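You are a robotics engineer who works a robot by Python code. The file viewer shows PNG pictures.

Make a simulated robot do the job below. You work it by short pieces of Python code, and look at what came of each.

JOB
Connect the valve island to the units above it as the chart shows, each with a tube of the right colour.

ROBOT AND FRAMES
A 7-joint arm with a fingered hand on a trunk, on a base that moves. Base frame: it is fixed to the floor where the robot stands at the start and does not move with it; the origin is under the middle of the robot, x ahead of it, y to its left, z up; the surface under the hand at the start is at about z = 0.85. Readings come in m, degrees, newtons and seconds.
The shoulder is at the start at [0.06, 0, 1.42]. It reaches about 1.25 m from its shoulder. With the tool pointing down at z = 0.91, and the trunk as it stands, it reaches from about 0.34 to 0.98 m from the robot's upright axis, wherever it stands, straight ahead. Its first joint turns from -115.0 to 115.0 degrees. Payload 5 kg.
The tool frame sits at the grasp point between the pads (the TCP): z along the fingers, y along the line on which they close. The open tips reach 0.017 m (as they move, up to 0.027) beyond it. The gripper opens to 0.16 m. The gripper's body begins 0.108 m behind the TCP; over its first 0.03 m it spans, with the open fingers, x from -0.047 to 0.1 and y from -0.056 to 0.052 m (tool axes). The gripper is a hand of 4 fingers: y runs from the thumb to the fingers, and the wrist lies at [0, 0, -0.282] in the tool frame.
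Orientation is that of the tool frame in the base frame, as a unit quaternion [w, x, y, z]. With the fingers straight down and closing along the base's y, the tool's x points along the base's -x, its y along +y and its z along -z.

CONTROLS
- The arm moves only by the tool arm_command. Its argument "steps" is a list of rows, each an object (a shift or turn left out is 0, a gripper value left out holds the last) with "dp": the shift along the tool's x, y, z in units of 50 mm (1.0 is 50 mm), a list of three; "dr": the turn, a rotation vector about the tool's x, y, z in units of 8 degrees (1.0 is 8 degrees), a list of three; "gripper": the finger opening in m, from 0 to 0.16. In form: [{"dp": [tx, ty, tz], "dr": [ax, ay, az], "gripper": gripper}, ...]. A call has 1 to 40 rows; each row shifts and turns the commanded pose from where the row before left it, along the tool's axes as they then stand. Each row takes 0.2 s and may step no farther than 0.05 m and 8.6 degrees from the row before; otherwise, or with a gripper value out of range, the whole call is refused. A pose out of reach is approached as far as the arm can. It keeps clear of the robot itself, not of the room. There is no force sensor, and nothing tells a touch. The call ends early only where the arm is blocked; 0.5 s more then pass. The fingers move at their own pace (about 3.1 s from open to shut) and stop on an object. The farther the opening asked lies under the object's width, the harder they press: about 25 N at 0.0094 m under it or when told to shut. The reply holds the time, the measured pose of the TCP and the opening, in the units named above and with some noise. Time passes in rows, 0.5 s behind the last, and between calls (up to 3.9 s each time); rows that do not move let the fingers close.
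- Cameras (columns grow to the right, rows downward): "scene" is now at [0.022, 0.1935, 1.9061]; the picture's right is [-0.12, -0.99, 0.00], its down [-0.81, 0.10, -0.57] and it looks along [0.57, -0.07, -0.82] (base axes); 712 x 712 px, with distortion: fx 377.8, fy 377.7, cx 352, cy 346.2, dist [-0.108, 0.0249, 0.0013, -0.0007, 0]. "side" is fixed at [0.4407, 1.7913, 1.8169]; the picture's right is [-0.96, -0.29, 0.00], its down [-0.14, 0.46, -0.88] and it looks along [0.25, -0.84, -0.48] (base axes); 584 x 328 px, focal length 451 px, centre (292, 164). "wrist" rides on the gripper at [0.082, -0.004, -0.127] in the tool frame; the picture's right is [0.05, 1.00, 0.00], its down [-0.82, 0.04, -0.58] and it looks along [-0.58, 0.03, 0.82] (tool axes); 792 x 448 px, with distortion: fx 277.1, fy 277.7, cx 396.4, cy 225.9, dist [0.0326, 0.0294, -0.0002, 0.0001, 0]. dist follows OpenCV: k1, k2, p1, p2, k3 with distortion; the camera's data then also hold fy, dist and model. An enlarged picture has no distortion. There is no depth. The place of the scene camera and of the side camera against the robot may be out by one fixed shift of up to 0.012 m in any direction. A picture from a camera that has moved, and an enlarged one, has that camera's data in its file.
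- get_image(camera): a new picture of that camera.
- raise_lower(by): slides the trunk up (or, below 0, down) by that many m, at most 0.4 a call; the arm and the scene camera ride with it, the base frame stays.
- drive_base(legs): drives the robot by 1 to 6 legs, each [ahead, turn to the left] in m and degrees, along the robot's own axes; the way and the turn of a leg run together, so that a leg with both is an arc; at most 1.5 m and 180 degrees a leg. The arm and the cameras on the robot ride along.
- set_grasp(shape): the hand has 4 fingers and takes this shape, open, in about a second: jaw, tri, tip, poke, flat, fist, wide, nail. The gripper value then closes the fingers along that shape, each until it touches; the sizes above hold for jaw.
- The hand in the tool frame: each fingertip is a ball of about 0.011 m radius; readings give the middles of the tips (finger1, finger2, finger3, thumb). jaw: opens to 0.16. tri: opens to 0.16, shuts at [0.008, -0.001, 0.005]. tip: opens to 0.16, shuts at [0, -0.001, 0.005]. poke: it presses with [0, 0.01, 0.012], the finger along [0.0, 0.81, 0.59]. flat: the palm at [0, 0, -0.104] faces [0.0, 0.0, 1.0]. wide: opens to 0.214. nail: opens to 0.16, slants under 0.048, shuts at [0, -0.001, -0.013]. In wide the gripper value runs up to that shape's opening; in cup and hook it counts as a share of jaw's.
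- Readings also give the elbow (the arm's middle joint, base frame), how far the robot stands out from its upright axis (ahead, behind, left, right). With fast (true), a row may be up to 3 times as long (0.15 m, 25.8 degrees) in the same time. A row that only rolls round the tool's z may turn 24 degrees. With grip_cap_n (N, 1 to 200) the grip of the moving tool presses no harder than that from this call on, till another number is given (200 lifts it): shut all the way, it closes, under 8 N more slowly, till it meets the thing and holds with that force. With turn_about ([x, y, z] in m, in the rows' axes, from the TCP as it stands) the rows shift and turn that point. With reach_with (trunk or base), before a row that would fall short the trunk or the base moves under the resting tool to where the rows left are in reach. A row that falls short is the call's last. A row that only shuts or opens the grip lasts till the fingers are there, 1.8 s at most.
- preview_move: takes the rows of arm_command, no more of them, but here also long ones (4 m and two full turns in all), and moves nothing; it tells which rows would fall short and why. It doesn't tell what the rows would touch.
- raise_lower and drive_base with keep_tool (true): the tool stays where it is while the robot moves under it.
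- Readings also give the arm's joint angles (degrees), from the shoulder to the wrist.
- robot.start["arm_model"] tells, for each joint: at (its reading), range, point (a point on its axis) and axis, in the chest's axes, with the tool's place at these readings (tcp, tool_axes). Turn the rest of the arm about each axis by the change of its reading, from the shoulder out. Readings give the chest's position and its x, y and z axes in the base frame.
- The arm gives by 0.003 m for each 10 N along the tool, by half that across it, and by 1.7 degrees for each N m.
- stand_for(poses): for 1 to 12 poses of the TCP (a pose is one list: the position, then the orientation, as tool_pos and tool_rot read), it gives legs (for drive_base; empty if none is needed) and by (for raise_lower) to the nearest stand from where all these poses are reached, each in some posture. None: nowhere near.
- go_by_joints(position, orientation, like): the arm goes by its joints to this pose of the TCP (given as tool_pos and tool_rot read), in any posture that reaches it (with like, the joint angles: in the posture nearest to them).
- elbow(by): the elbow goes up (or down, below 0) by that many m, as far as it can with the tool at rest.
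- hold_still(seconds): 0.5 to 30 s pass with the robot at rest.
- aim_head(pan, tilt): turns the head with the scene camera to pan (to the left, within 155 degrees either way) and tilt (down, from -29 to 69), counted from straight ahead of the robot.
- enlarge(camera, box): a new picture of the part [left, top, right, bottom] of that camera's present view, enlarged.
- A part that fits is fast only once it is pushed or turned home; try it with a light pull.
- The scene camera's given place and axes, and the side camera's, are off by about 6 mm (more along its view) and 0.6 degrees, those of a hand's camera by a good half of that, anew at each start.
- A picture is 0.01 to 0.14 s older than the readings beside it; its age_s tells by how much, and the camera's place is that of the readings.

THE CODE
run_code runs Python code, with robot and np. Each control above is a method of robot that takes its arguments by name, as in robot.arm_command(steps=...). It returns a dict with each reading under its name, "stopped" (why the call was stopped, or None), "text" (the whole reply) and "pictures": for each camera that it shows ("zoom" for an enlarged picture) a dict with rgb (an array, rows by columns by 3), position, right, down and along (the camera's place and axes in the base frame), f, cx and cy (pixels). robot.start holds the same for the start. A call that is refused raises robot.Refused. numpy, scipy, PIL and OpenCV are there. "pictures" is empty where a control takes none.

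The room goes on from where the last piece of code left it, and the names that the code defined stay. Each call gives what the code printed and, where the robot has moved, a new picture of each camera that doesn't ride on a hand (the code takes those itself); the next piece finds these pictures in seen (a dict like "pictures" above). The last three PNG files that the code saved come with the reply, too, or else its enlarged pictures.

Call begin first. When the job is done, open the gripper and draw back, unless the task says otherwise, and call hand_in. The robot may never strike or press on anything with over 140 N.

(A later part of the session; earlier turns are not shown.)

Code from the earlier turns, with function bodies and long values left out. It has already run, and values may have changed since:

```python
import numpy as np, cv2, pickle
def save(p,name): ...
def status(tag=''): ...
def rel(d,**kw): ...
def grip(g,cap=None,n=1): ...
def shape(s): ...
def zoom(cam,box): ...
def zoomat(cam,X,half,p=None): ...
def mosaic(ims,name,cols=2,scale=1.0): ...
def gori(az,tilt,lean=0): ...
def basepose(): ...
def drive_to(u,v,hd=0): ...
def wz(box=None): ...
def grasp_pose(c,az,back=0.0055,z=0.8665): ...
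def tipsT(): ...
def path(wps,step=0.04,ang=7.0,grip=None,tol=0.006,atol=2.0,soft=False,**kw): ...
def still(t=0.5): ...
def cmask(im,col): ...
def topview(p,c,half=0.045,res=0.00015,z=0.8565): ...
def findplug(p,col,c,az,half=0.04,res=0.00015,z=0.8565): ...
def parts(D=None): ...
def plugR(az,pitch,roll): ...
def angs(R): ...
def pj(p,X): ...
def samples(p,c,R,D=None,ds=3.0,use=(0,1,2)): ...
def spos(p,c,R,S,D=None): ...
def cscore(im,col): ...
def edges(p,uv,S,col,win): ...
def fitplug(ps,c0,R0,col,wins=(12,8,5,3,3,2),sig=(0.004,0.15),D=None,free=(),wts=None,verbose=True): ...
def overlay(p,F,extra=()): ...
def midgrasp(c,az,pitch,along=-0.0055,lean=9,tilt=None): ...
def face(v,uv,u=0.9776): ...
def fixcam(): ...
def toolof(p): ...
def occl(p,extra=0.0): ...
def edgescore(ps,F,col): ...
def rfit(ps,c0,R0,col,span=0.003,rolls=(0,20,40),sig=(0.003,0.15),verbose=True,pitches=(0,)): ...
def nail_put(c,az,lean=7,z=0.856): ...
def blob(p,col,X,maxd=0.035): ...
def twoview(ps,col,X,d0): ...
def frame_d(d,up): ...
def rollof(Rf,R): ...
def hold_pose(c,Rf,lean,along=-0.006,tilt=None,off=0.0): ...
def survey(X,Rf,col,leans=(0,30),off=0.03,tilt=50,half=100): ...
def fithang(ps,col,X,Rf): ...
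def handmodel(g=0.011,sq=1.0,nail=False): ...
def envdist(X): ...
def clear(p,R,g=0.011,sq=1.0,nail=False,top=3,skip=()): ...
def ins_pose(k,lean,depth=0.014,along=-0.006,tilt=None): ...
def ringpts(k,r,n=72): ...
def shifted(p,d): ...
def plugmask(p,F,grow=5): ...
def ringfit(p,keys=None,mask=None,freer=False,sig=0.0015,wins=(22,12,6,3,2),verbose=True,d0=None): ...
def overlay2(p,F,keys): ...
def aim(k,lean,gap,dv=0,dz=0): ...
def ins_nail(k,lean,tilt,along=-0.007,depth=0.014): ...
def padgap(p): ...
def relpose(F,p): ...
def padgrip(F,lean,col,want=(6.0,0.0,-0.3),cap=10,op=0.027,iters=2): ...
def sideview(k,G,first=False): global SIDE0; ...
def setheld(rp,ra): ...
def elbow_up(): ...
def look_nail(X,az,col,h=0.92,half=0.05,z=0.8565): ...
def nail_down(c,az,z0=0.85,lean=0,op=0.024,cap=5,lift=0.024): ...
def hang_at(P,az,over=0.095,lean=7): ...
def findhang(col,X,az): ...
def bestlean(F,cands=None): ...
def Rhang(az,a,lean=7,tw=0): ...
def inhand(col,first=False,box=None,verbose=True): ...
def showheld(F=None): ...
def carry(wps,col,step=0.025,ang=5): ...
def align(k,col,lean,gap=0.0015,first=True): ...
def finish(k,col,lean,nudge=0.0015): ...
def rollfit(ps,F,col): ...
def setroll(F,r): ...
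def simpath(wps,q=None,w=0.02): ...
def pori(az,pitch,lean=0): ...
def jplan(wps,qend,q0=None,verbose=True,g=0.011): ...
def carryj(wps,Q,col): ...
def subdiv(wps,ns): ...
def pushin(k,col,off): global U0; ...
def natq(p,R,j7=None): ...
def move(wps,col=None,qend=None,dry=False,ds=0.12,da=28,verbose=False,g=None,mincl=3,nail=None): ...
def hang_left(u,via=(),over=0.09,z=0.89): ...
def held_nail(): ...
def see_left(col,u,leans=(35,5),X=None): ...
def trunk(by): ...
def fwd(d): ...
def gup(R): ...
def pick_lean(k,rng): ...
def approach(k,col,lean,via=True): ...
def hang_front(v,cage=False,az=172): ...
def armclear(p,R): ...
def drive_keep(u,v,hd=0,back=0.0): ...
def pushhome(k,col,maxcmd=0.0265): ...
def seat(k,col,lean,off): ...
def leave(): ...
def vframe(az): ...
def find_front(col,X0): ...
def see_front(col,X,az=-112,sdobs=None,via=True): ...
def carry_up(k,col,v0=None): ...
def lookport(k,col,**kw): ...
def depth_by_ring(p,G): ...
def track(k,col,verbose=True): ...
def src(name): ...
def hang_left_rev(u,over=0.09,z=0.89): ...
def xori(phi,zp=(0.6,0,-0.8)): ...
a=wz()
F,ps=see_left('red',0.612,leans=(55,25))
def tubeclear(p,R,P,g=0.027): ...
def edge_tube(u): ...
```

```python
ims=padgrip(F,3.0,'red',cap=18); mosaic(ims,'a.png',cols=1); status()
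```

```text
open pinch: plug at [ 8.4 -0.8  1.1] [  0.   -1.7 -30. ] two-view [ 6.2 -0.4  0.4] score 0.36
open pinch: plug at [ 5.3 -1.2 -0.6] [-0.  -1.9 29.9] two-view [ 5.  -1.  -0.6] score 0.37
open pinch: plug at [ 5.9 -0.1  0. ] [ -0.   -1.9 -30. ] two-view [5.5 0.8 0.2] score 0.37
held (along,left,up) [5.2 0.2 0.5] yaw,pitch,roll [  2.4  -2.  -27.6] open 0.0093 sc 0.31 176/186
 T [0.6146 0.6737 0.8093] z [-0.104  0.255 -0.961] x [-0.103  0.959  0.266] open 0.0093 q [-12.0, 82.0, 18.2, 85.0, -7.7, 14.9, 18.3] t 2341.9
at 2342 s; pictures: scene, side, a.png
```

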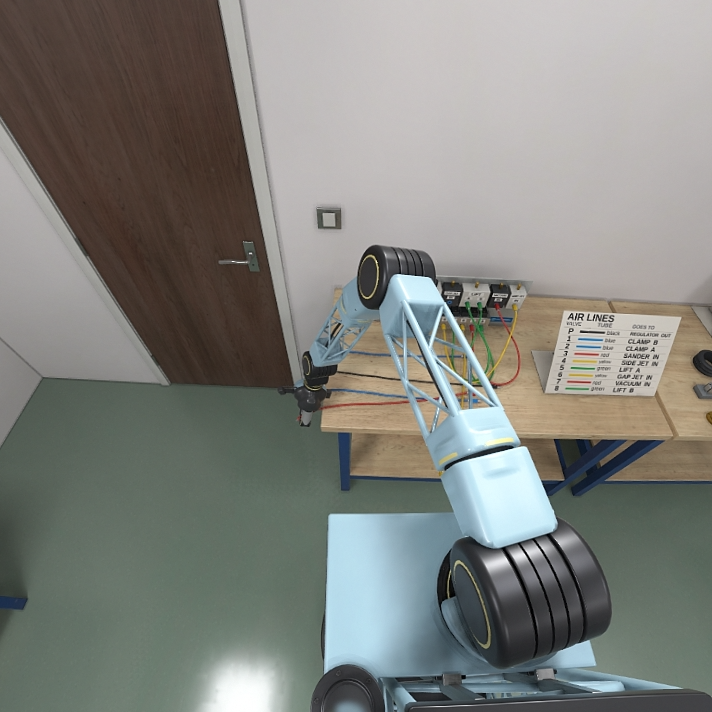

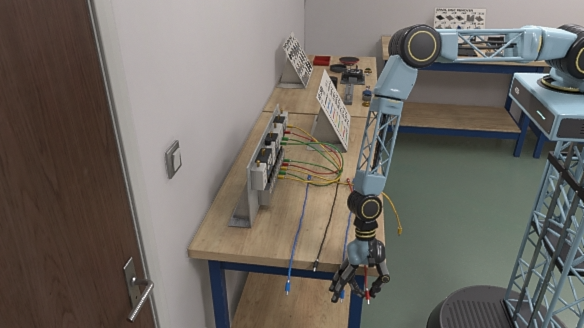

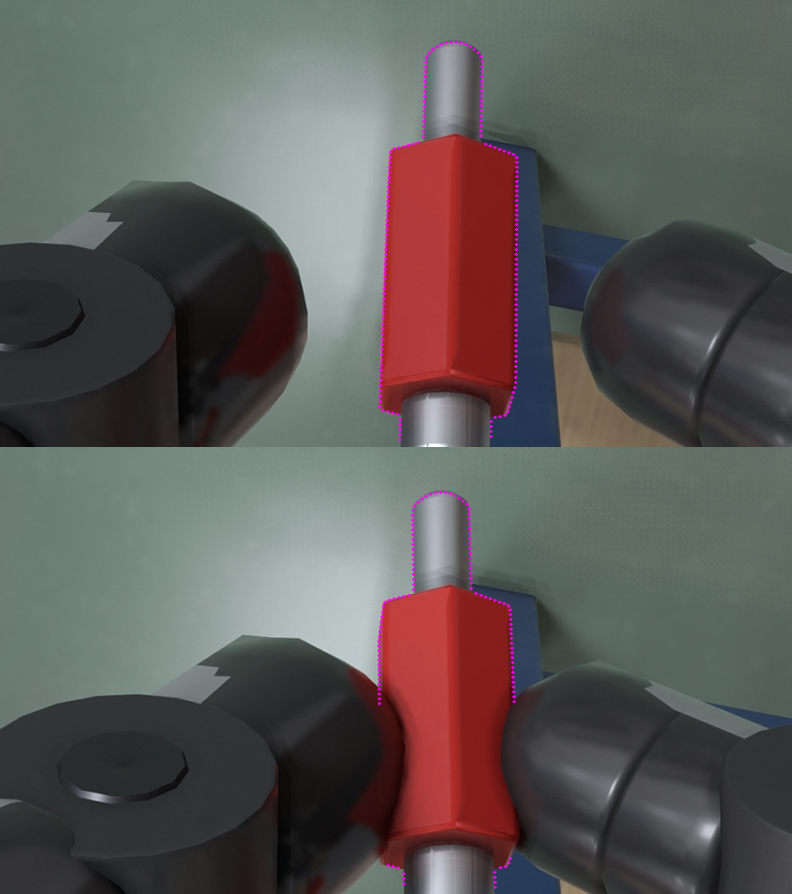

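```python
rel([0,0.02,0.08],step=0.015); inhand('red')
wps=[([0.64,0.84,0.93],pori(88,-10,25)),([0.80,0.95,0.96],pori(70,0,35)),([0.97,0.72,1.0],pori(42,0,38)),([0.86,0.60,1.0],pori(25,0,38))]
ims=move(wps,'red'); mosaic(ims,'a.png',scale=0.6); save(zoom('side',[230,110,450,320]),'b.png')
```

```text
held (along,left,up) [5.2 0.1 0.5] yaw,pitch,roll [  2.5   0.  -27.2] open 0.0093 sc 0.31 179/189
move: 9 legs, end q [-25.  73.   2.  95.  30. -54.  38.] least clearance (75.5, 'top', 'f3') dev 0.009
held (along,left,up) [ 5.4  0.1 -0.1] yaw,pitch,roll [  2.6   1.5 -26.5] open 0.0093 sc 0.28 156/165
held (along,left,up) [ 5.3 -0.1  0.1] yaw,pitch,roll [ 3.1  1.4 29.3] open 0.0093 sc 0.26 170/186
held (along,left,up) [ 5.9 -0.2 -1.4] yaw,pitch,roll [ 2.8  2.1 29.4] open 0.0093 sc 0.25 160/183
held (along,left,up) [ 5.9 -0.2 -1.4] yaw,pitch,roll [ 2.9  0.5 29.2] open 0.0093 sc 0.29 169/185
at 2362 s; pictures: scene, side, a.png, b.png
```

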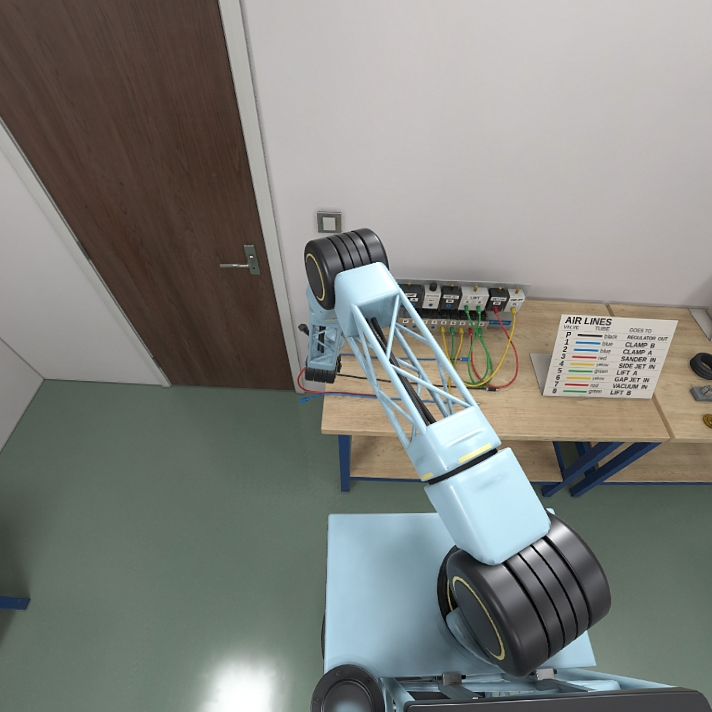

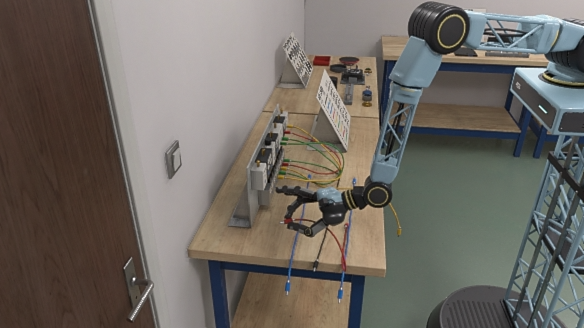

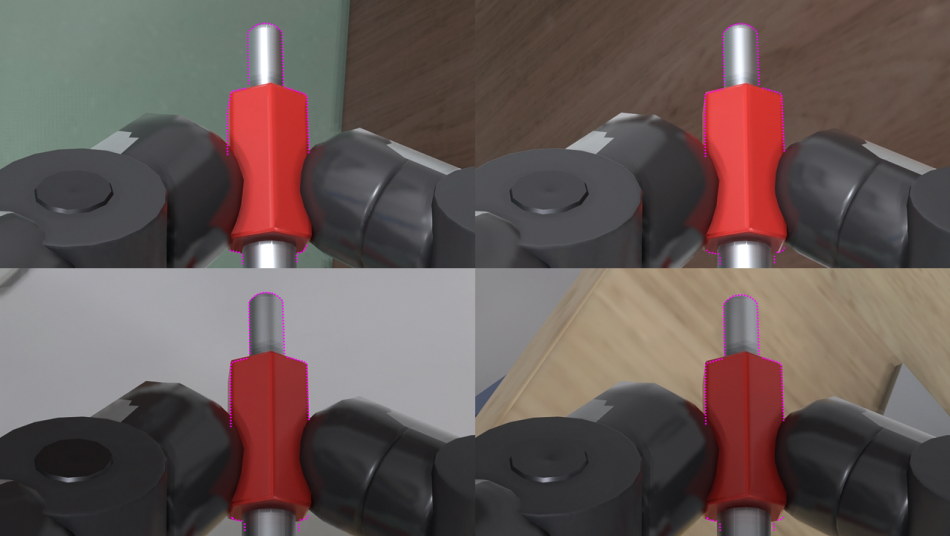

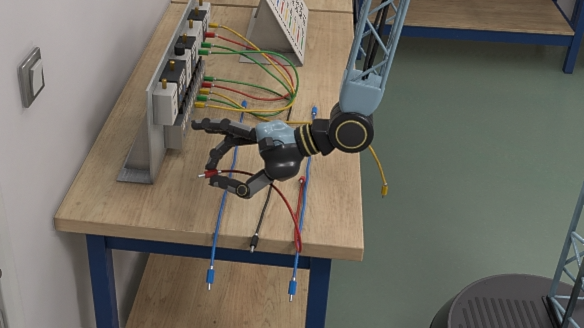

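```python
wps=[([0.83,0.45,1.0],pori(12,0,40)),([0.80,0.33,1.0],pori(0,0,40))]
ims=move(wps,'red'); mosaic(ims,'a.png',scale=0.6); save(zoom('side',[230,110,450,320]),'b.png')
```

```text
move: 4 legs, end q [-10.  74.   4. 107.  39. -67.  42.] least clearance (87.8, 'units', 'f1') dev 0.002
held (along,left,up) [ 5.8 -0.2 -1.2] yaw,pitch,roll [ 3.2  0.8 29.1] open 0.0093 sc 0.23 136/158
held (along,left,up) [ 5.4 -0.2 -0.5] yaw,pitch,roll [ 3.1  1.3 28.6] open 0.0093 sc 0.24 132/154
at 2369 s; pictures: scene, side, a.png, b.png
```

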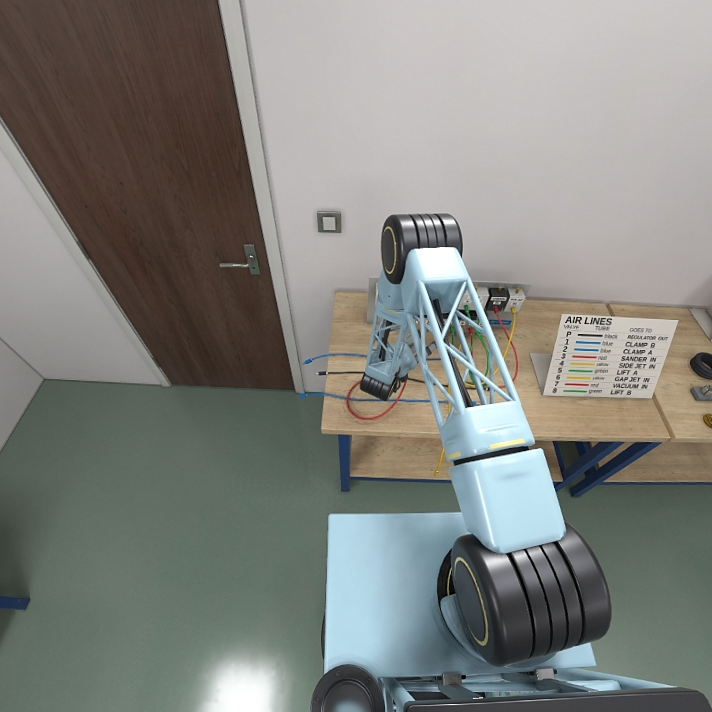

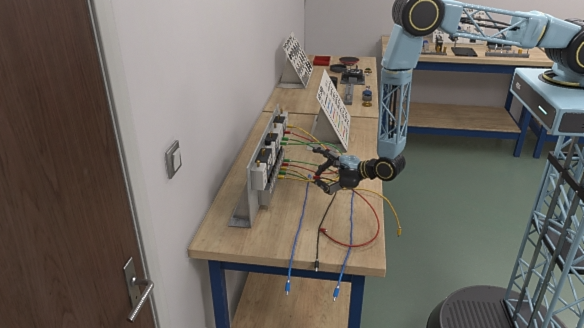

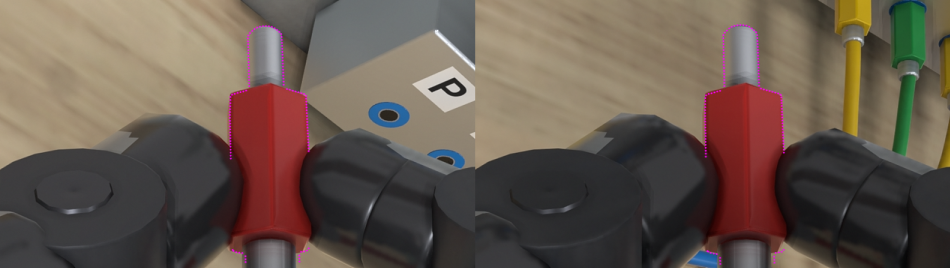

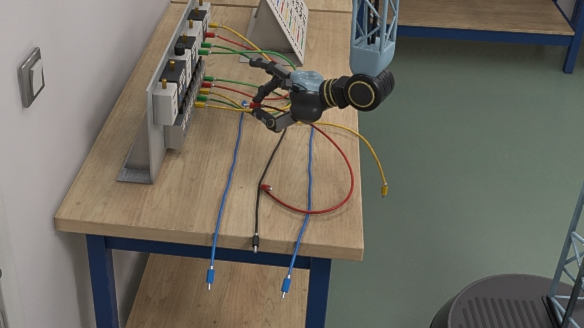

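```python
wps=[([0.68,0.28,0.97],pori(0,10,40)),([0.65,0.10,0.97],pori(-5,15,40))]
move(wps,'red',dry=True)
ims=move(wps,'red',ds=0.09); still(1.5); mosaic(ims,'a.png',scale=0.6); save(zoom('side',[230,110,450,320]),'b.png')
```

```text
move: 4 legs, end q [  19.   87.    4.  117.   12. -103.   51.] least clearance (76.4, 'top', 'thp') dev 0.003
move: 5 legs, end q [  19.   87.    4.  117.   12. -103.   51.] least clearance (76.4, 'top', 'thp') dev 0.003
held (along,left,up) [ 5.6 -0.2 -0.5] yaw,pitch,roll [ 2.9  0.8 28.7] open 0.0093 sc 0.26 147/167
held (along,left,up) [ 5.7  0.1 -0.7] yaw,pitch,roll [  2.1   0.9 -27.5] open 0.0093 sc 0.30 166/194
at 2377 s; pictures: scene, side, a.png, b.png
```

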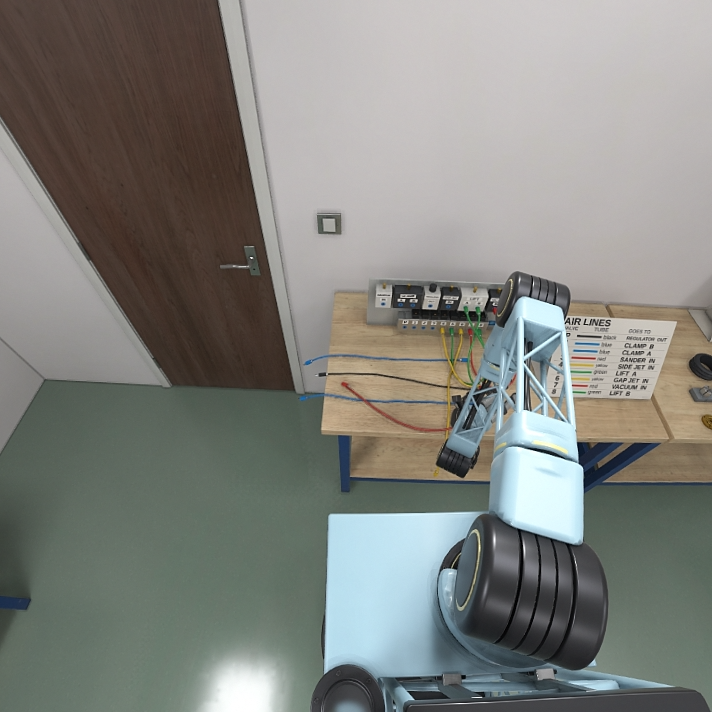

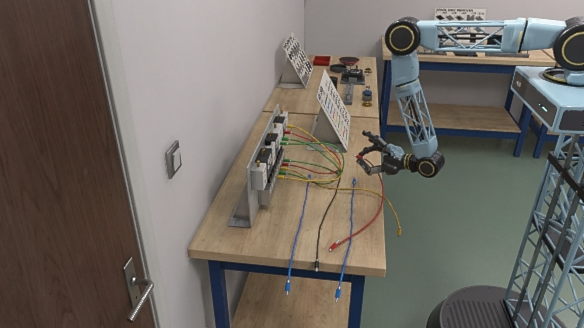

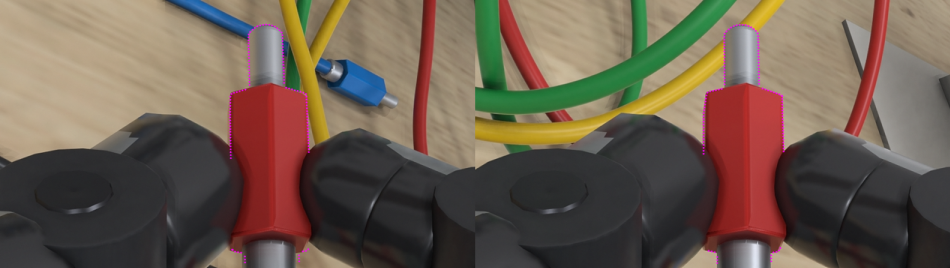

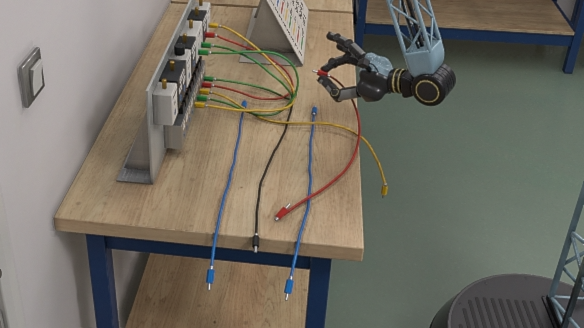

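```python
wps=[([0.635,-0.08,0.95],pori(-5,12,40))]
ims=move(wps,'red',ds=0.06); still(2.0); mosaic(ims,'a.png',scale=0.6); save(zoom('side',[230,110,450,320]),'b.png')
```

```text
move: 4 legs, end q [ 37.  87.  -2. 110.  -7. -92.  49.] least clearance (58.0, 'top', 'thp') dev 0.002
held (along,left,up) [ 5.8  0.  -1.2] yaw,pitch,roll [  1.2  -4.7 -28. ] open 0.0094 sc 0.24 156/180
at 2387 s; pictures: scene, side, a.png, b.png
```

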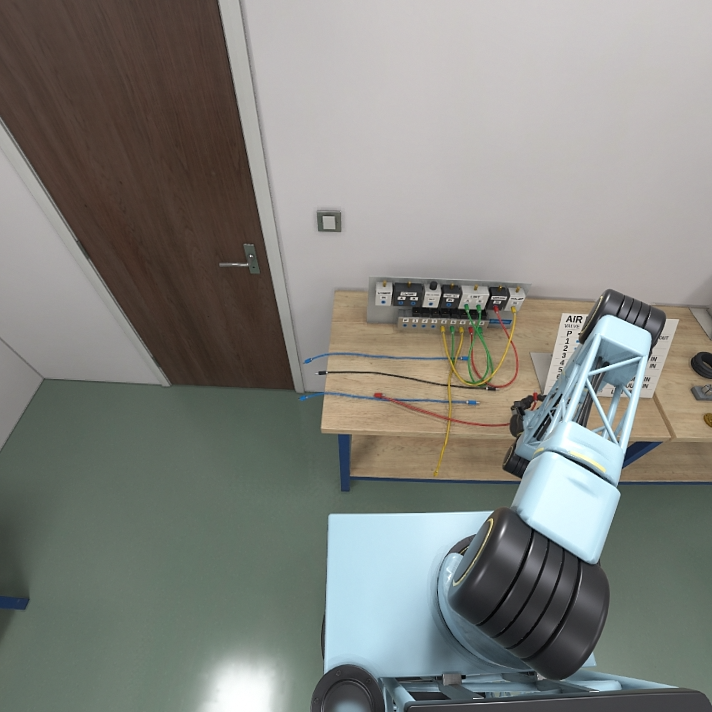

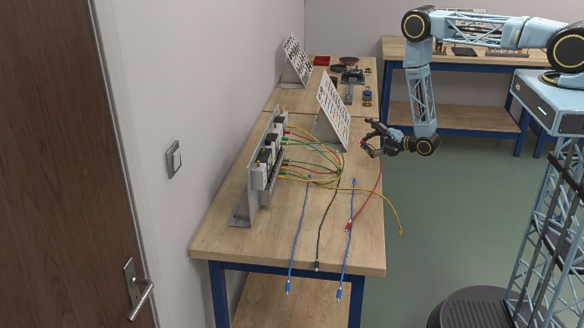

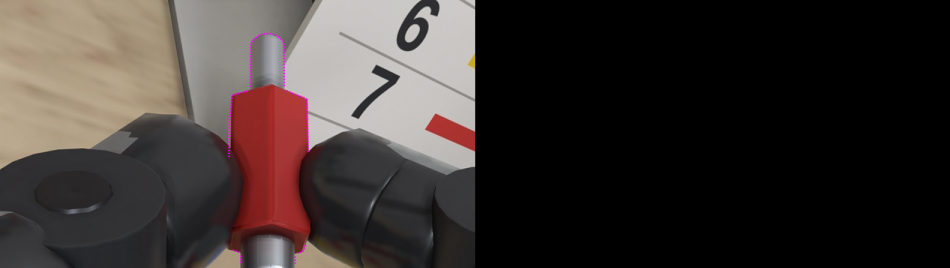

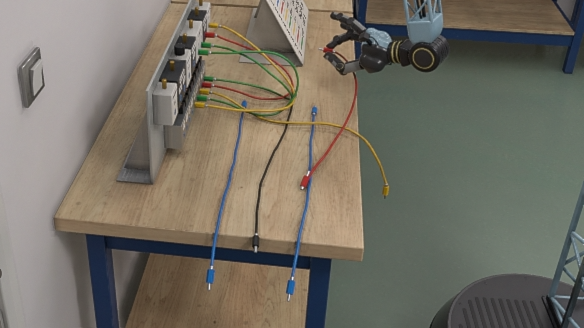

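```python
wps=[([0.57,-0.02,0.93],pori(0,8,40)),([0.56,0.14,0.93],pori(5,8,40))]
move(wps,'red',dry=True,verbose=True)
ims=move(wps,'red',ds=0.08); still(1.0); mosaic(ims,'a.png',scale=0.6); save(zoom('side',[230,110,450,320]),'b.png')
```

```text
[ 0.57 -0.02  0.93] [ 37.  89.  -3. 118. -12. -98.  45.] err 0.0000 dev 0.002 0 deg (42.6, 'top', 'thp')
[0.565 0.06  0.93 ] [  33.   91.    2.  122.  -10. -103.   41.] err 0.0000 dev 0.001 0 deg (43.8, 'top', 'thp')
[0.56 0.14 0.93] [  30.   93.    7.  124.   -7. -108.   36.] err 0.0000 dev 0.001 0 deg (47.1, 'top', 'thp')
move: 3 legs, end q [  30.   93.    7.  124.   -7. -108.   36.] least clearance (43.1, 'top', 'thp') dev 0.002
move: 5 legs, end q [  30.   93.    7.  124.   -7. -108.   36.] least clearance (43.6, 'top', 'thp') dev 0.001
held (along,left,up) [ 5.7  0.1 -1.9] yaw,pitch,roll [  2.  -13.4 -27.9] open 0.0094 sc 0.29 144/166
held (along,left,up) [ 5.8  0.2 -1.9] yaw,pitch,roll [  2.4 -12.2 -27.3] open 0.0094 sc 0.29 148/163
at 2399 s; pictures: scene, side, a.png, b.png
```

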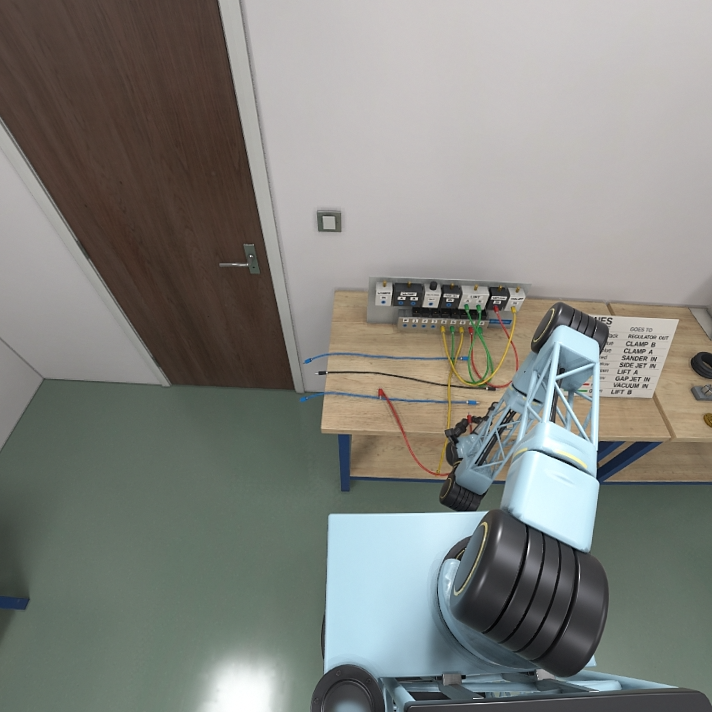

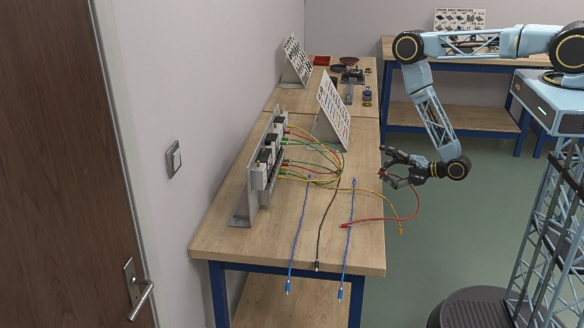

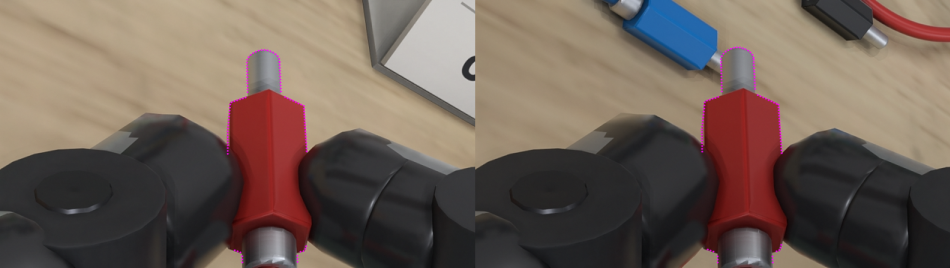

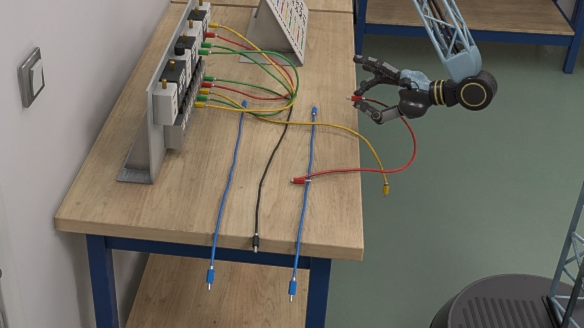

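```python
wps=[([0.58,0.17,1.03],pori(5,8,30)),([0.60,0.17,1.12],pori(5,10,25))]
ims=move(wps,'red',ds=0.08); still(1.0); inhand('red'); mosaic(ims,'a.png',scale=0.6); save(zoom('side',[230,110,450,320]),'b.png')
```

```text
move: 4 legs, end q [ 53.  75.  29. 143. -16. -90.  24.] least clearance (57.3, 'top', 'thp') dev 0.002
held (along,left,up) [ 5.3  0.2 -0.6] yaw,pitch,roll [  2.6 -12.5 -29. ] open 0.0094 sc 0.29 134/167
held (along,left,up) [ 5.8  0.2 -1.8] yaw,pitch,roll [  2.2 -11.4 -27. ] open 0.0094 sc 0.29 153/168
held (along,left,up) [ 5.8  0.2 -1.8] yaw,pitch,roll [  2.2 -11.3 -27.1] open 0.0094 sc 0.29 159/171
at 2406 s; pictures: scene, side, a.png, b.png
```

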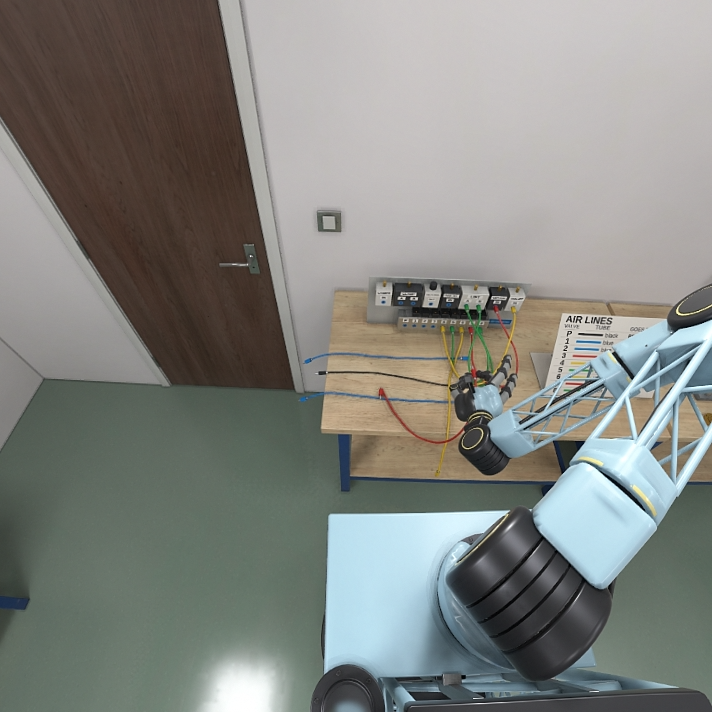

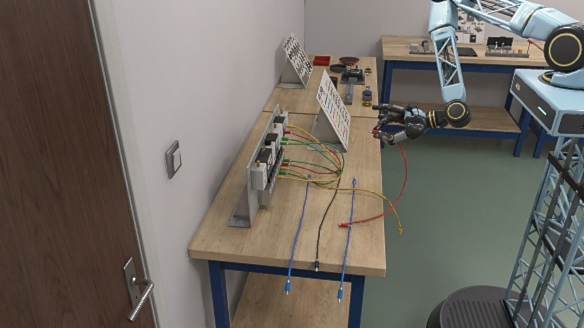

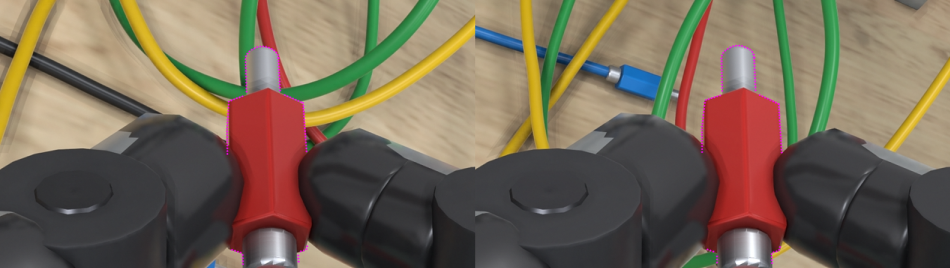

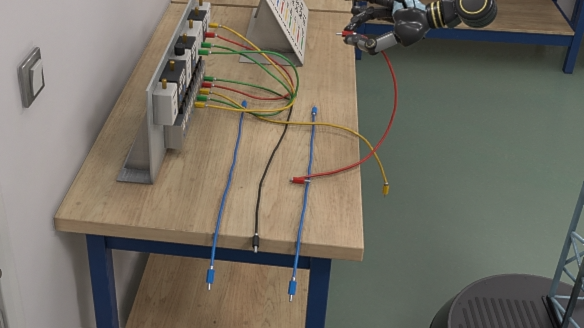

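```python
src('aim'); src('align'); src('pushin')
lean=pick_lean('3',range(25,56)); print(natq(*aim('3',lean,0.0)).round(0))
for l_ in (30,36,40,44,48): print(l_,clear(*aim('3',l_,-0.014),top=4))
```

```text
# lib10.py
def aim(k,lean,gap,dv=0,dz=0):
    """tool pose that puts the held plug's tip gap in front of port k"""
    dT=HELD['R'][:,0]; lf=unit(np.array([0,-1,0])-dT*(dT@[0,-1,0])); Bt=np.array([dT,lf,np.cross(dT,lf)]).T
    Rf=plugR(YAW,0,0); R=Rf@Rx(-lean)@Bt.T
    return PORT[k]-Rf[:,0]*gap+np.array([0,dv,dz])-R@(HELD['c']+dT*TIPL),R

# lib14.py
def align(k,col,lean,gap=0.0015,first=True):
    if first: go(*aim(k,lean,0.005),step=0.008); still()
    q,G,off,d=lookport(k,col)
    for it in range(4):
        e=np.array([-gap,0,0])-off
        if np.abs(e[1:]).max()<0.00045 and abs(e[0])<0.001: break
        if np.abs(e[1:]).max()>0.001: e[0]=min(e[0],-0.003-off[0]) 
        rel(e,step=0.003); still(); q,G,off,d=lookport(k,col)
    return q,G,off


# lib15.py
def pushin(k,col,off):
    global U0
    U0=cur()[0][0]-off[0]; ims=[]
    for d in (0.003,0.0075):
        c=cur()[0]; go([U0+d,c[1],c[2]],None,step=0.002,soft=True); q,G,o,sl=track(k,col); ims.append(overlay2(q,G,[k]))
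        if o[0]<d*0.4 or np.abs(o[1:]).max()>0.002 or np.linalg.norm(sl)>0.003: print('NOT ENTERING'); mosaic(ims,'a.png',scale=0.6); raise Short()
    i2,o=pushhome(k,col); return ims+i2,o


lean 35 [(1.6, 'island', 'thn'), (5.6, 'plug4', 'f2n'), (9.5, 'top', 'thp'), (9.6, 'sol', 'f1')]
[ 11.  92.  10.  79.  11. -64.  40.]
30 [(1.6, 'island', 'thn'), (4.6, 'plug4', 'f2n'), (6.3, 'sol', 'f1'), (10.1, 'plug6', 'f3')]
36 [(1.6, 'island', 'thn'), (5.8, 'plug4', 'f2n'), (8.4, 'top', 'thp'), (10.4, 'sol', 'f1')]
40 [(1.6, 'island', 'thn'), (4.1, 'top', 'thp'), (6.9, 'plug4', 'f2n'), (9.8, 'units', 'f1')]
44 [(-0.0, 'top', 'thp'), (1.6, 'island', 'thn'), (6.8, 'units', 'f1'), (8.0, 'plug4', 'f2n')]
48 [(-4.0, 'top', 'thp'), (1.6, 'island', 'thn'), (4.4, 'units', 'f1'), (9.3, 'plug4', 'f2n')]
at 2406 s; pictures: none, as the robot has not moved
```

```python
wps=[([0.63,0.04,1.20],pori(-5,15,25))]
ims=move(wps,'red',ds=0.07); mosaic(ims,'a.png',scale=0.6); save(zoom('side',[230,90,450,300]),'b.png')
```

```text
move: 3 legs, end q [ 30.  54.   1. 141.  -7. -88.  62.] least clearance (99,) dev 0.006
held (along,left,up) [ 6.   0.2 -1.8] yaw,pitch,roll [  2.2  -5.7 -26.6] open 0.0094 sc 0.32 167/180
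at 2412 s; pictures: scene, side, a.png, b.png
```

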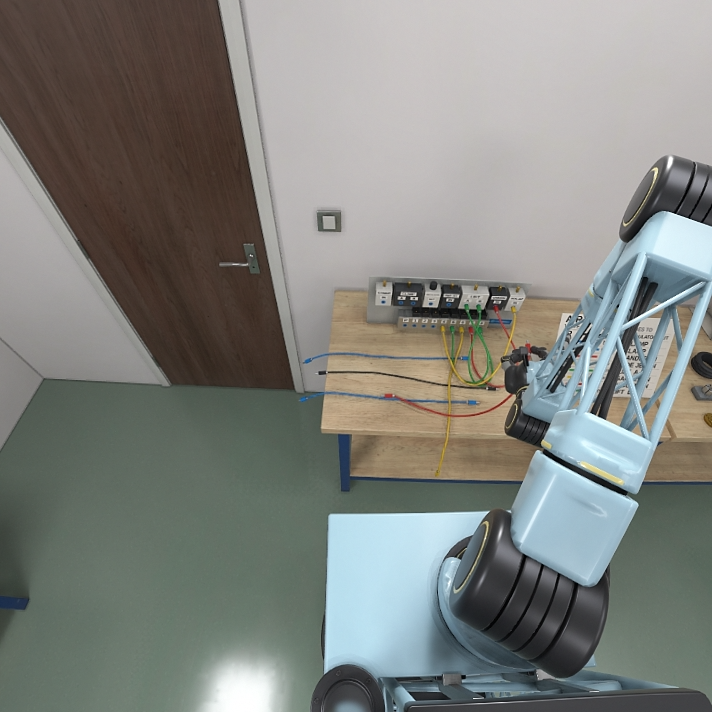

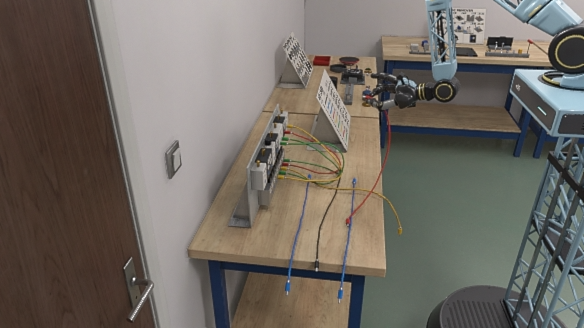

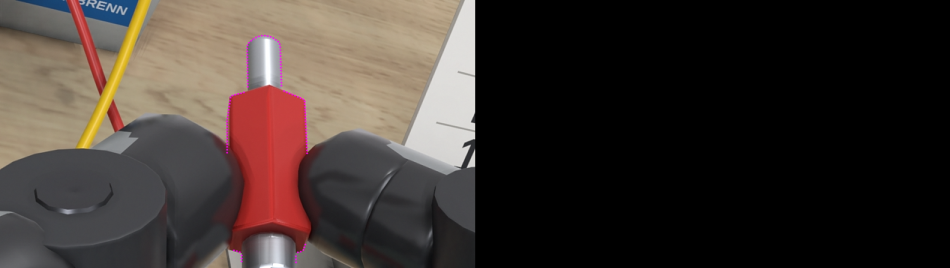

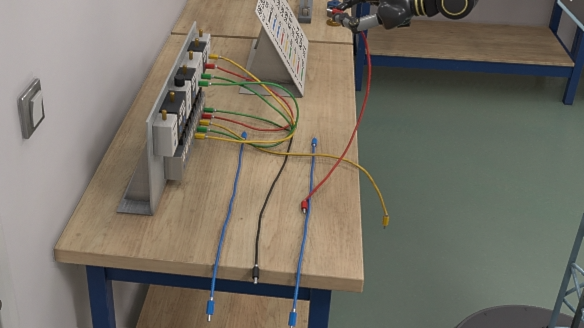

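```python
wps=[([0.66,0.20,1.08],pori(0,5,35)),([0.80,0.28,1.02],pori(0,3,38))]
ims=move(wps,'red',ds=0.09)
lean=pick_lean('3',range(34,52)); off=approach('3','red',lean,via=True); print(off)
```

```text
move: 5 legs, end q [  1.  72.   9. 111.  30. -73.  41.] least clearance (99,) dev 0.002
held (along,left,up) [ 6.   0.2 -1.5] yaw,pitch,roll [  2.8  -3.4 -26.2] open 0.0094 sc 0.31 172/180
held (along,left,up) [ 6.   0.3 -1.3] yaw,pitch,roll [  3.2  -2.9 -25.1] open 0.0094 sc 0.27 165/183
lean 39 [(1.7, 'island', 'thn'), (5.6, 'plug4', 'f2n'), (10.0, 'top', 'thp'), (10.4, 'sol', 'f1')]
move: 1 legs, end q [ -1.  83.   5.  92.  31. -65.  40.] least clearance (50.5, 'top', 'thp') dev 0.002
held (along,left,up) [ 6.   0.3 -1.3] yaw,pitch,roll [  3.2  -2.5 -26.2] open 0.0094 sc 0.28 180/183
held (along,left,up) [ 6.4 -0.2 -2.3] yaw,pitch,roll [ 4.2 -1.9 28.9] open 0.0094 sc 0.23 143/162
spare [0.0304, 0.0948, 0.0048] [-0.0291, 0.0994, 0.0026] [(1.8, 'island', 'thn'), (6.6, 'plug4', 'f2n'), (10.6, 'top', 'thp'), (11.0, 'units', 'f1')]
held (along,left,up) [ 6.3 -0.2 -2.1] yaw,pitch,roll [ 4.3 -1.9 29.2] open 0.0094 sc 0.23 120/143
rings ['1', '2', '3', '4', '5', '6', '7', '8'] shift mm [-1.88  0.27  0.37] n 351 inl 328 rms 0.54 
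rings ['3', '4', '5'] shift mm [-1.59  0.27  0.15] n 121 inl 114 rms 0.38 
tip - port (u,v,z) mm [-6.36 -0.69  0.17] az,pitch [ 0.1 -0. ] t 2427.6
held (along,left,up) [ 6.3 -0.2 -2.1] yaw,pitch,roll [ 4.3 -1.5 28.8] open 0.0094 sc 0.27 133/152
rings ['1', '2', '3', '4', '5', '6', '7', '8'] shift mm [-0.2   0.31 -0.18] n 338 inl 299 rms 0.64 
rings ['2', '3', '4', '5'] shift mm [ 0.03  0.35 -0.4 ] n 143 inl 116 rms 0.48 
tip - port (u,v,z) mm [-1.58 -0.06 -0.09] az,pitch [0.4 0.2] t 2429.0
 T [0.9403 0.214  0.8966] z [ 0.836 -0.392 -0.384] x [0.544 0.494 0.679] open 0.0094 q [2.6, 89.4, 4.1, 77.8, 29.7, -57.8, 36.6] t 2429.0
rings ['P', '1', '2', '3', '4', 'SAN', 'CA'] shift mm [-7.5  10.67  6.02] n 392 inl 238 rms 0.58 
[-0.0016 -0.0001 -0.0001]
at 2429 s; pictures: scene, side, a.png
```

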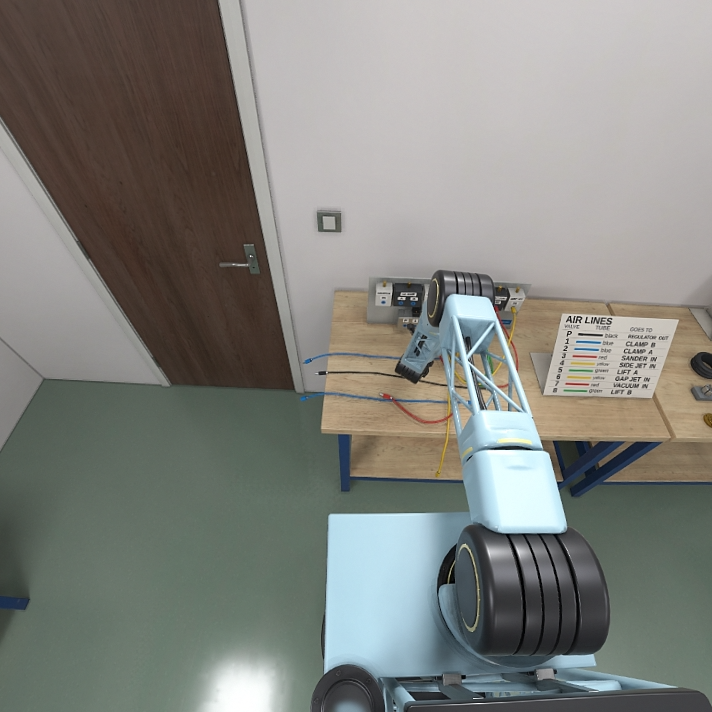

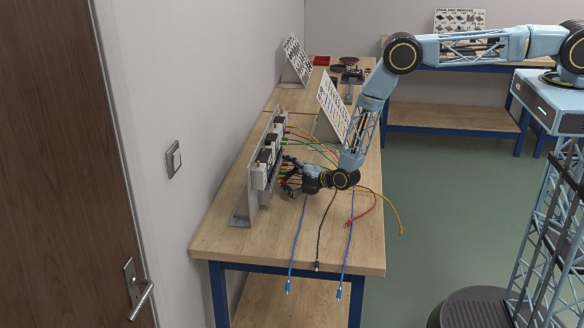

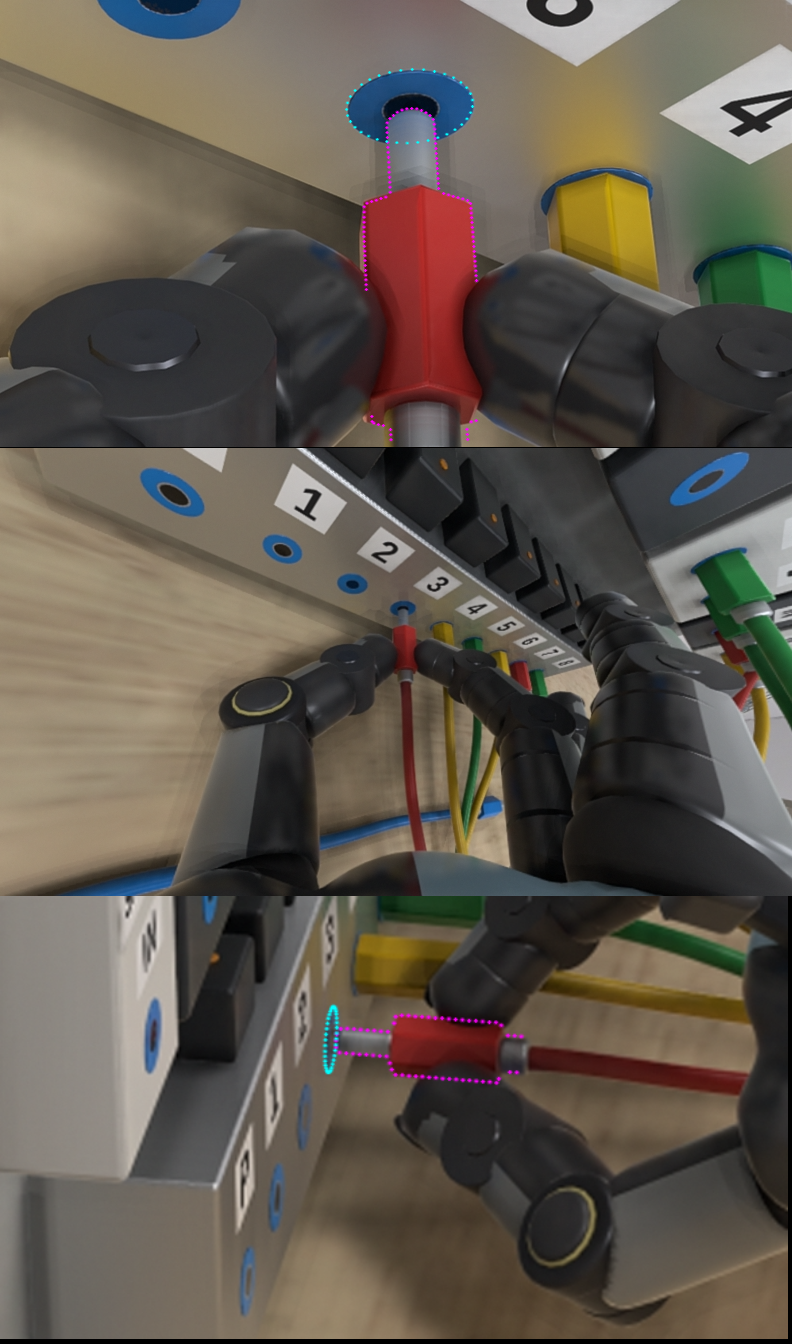

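```python
seat('3','red',lean,off)
```

```text
depth 2.4 own ring 3.1 (0.29) tip v,z [0.4 0.7] az,pitch [0.3 2.3] slip [-0.1  0.3 -0.2] cmd 3.0 sc 0.31 open 0.0094
depth 5.8 own ring 6.2 (0.26) tip v,z [-0.1  0.7] az,pitch [0.1 2.6] slip [-0.2  0.2 -0.1] cmd 7.5 sc 0.33 open 0.0095
depth 7.8 own ring 8.7 (0.27) tip v,z [0.8 1.7] az,pitch [1.6 5.2] slip [-0.5  0.1  0.3] cmd 10.5 sc 0.34 open 0.01
depth 9.3 own ring 10.0 (0.32) tip v,z [0.4 1.3] az,pitch [0.6 3.9] slip [-0.8  0.1  0.3] cmd 13.5 sc 0.37 open 0.01
depth 9.7 own ring 10.4 (0.35) tip v,z [0.5 1.4] az,pitch [0.4 4.3] slip [-1.1  0.2  0.6] cmd 15.5 sc 0.35 open 0.0101
depth 13.2 own ring 13.4 (0.38) tip v,z [0.3 1.3] az,pitch [0.8 4.8] slip [-1.   0.1  0.6] cmd 17.5 sc 0.36 open 0.0102
depth 14.4 own ring 14.2 (0.41) tip v,z [-0.2  0.8] az,pitch [0.3 3.9] slip [-1.  -0.1  0.3] cmd 19.5 sc 0.36 open 0.0102
depth 14.5 own ring 14.2 (0.41) tip v,z [-0.3  0.7] az,pitch [0.6 3.6] slip [-1.2 -0.2  0.2] cmd 21.5 sc 0.37 open 0.0102
cmd depth 21.5
depth 14.3 own ring 14.1 (0.40) tip v,z [-0.3  0.6] az,pitch [0.3 2.4] slip [ 0.3  0.3 -0.1] cmd 10.3 sc 0.37 open 0.0097
{'8': 'green', '7': 'red', 'VAC': 'red', '6': 'yellow', '5': 'green', 'LB': 'green', '4': 'yellow', 'LA': 'green', 'SIDE': 'yellow', '3': 'red'}
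at 2443 s; pictures: scene, side, b.png, a.png
```

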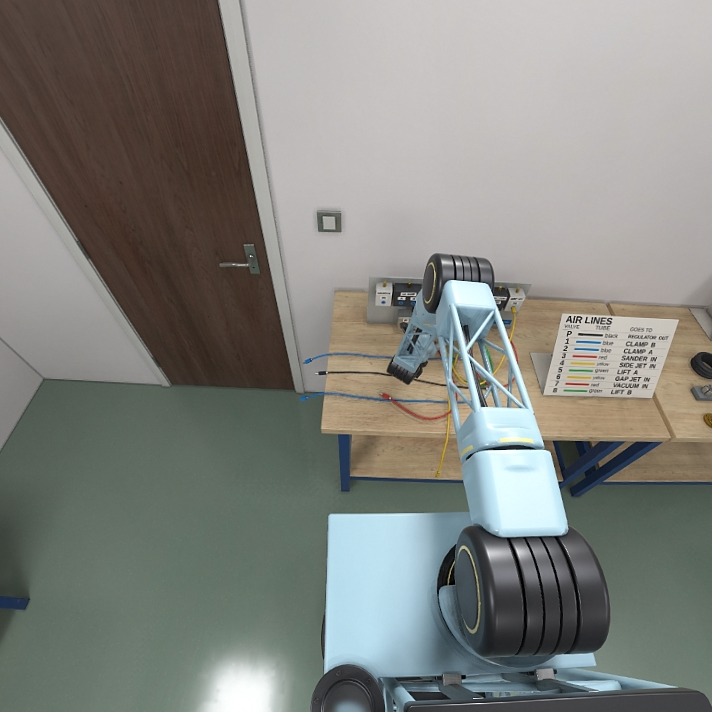

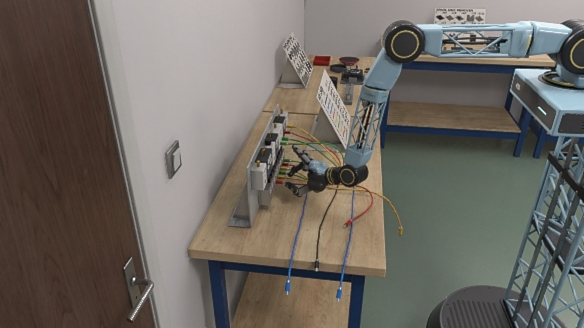

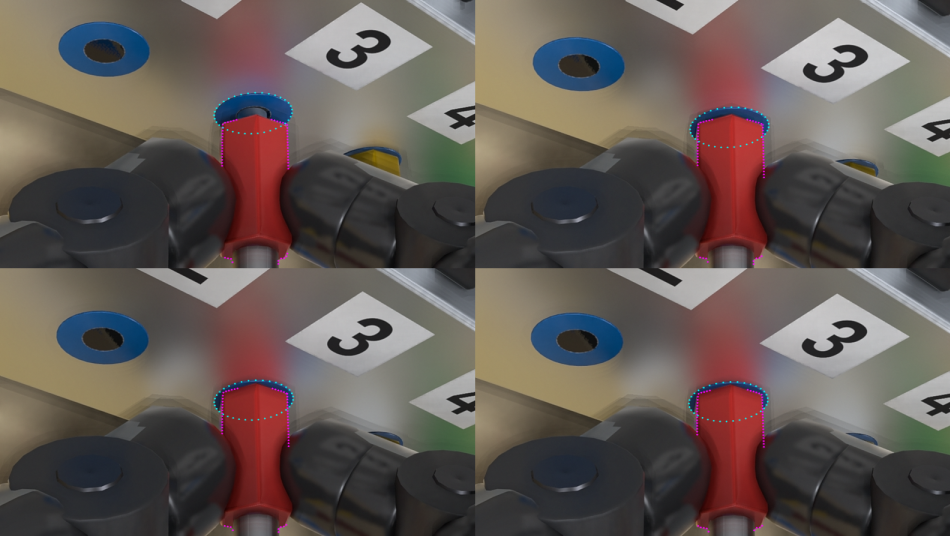

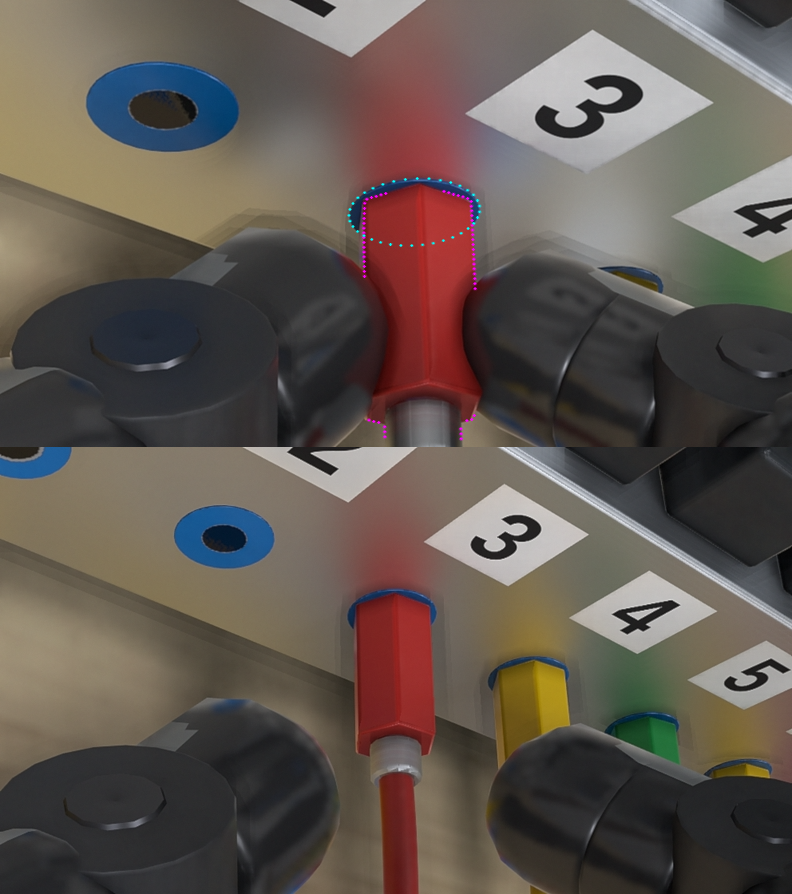

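```python
leave(); grip(0.075,n=2); move([([0.66,0.62,1.0],gori(70,10,10))],g=0.075)
save(zoom('side',[230,110,450,320]),'b.png')
s=zoomat('side',np.array([0.69,0.679,0.795]),30); b=blob(s,'blue',np.array([0.69,0.679,0.795]),0.06); print(b)
F,ps=see_left('blue',0.69,leans=(45,15)); l,cl=bestlean(F); print(F['c'],F['roll'],angs(F['R']))
```

```text
move: 4 legs, end q [-12.  50.  -8. 116.  29. -16.  68.] least clearance (78.5, 'units', 'f2n') dev 0.010
move: 3 legs, end q [-28.  59.  -1. 106.   2.   2.  47.] least clearance (99,) dev 0.003
(array([244.3684, 153.655 ]), array([-0.1586,  0.9873]))
move: 2 legs, end q [-33.  72.  -0.  91.   0.   1.  23.] least clearance (90.2, 'top', 'th') dev 0.002
first guess [0.6991 0.6824 0.7976]
blob missing [None, (array([391.3518, 226.8987]), array([-0.127 ,  0.9919]))]
Traceback (most recent call last):
  File "code220", line 4, in <module>
    F,ps=see_left('blue',0.69,leans=(45,15)); l,cl=bestlean(F); print(F['c'],F['roll'],angs(F['R']))
         ~~~~~~~~^^^^^^^^^^^^^^^^^^^^^^^^^^^
TypeError: 'NoneType' object is not subscriptable
at 2462 s; pictures: scene, side, b.png
```

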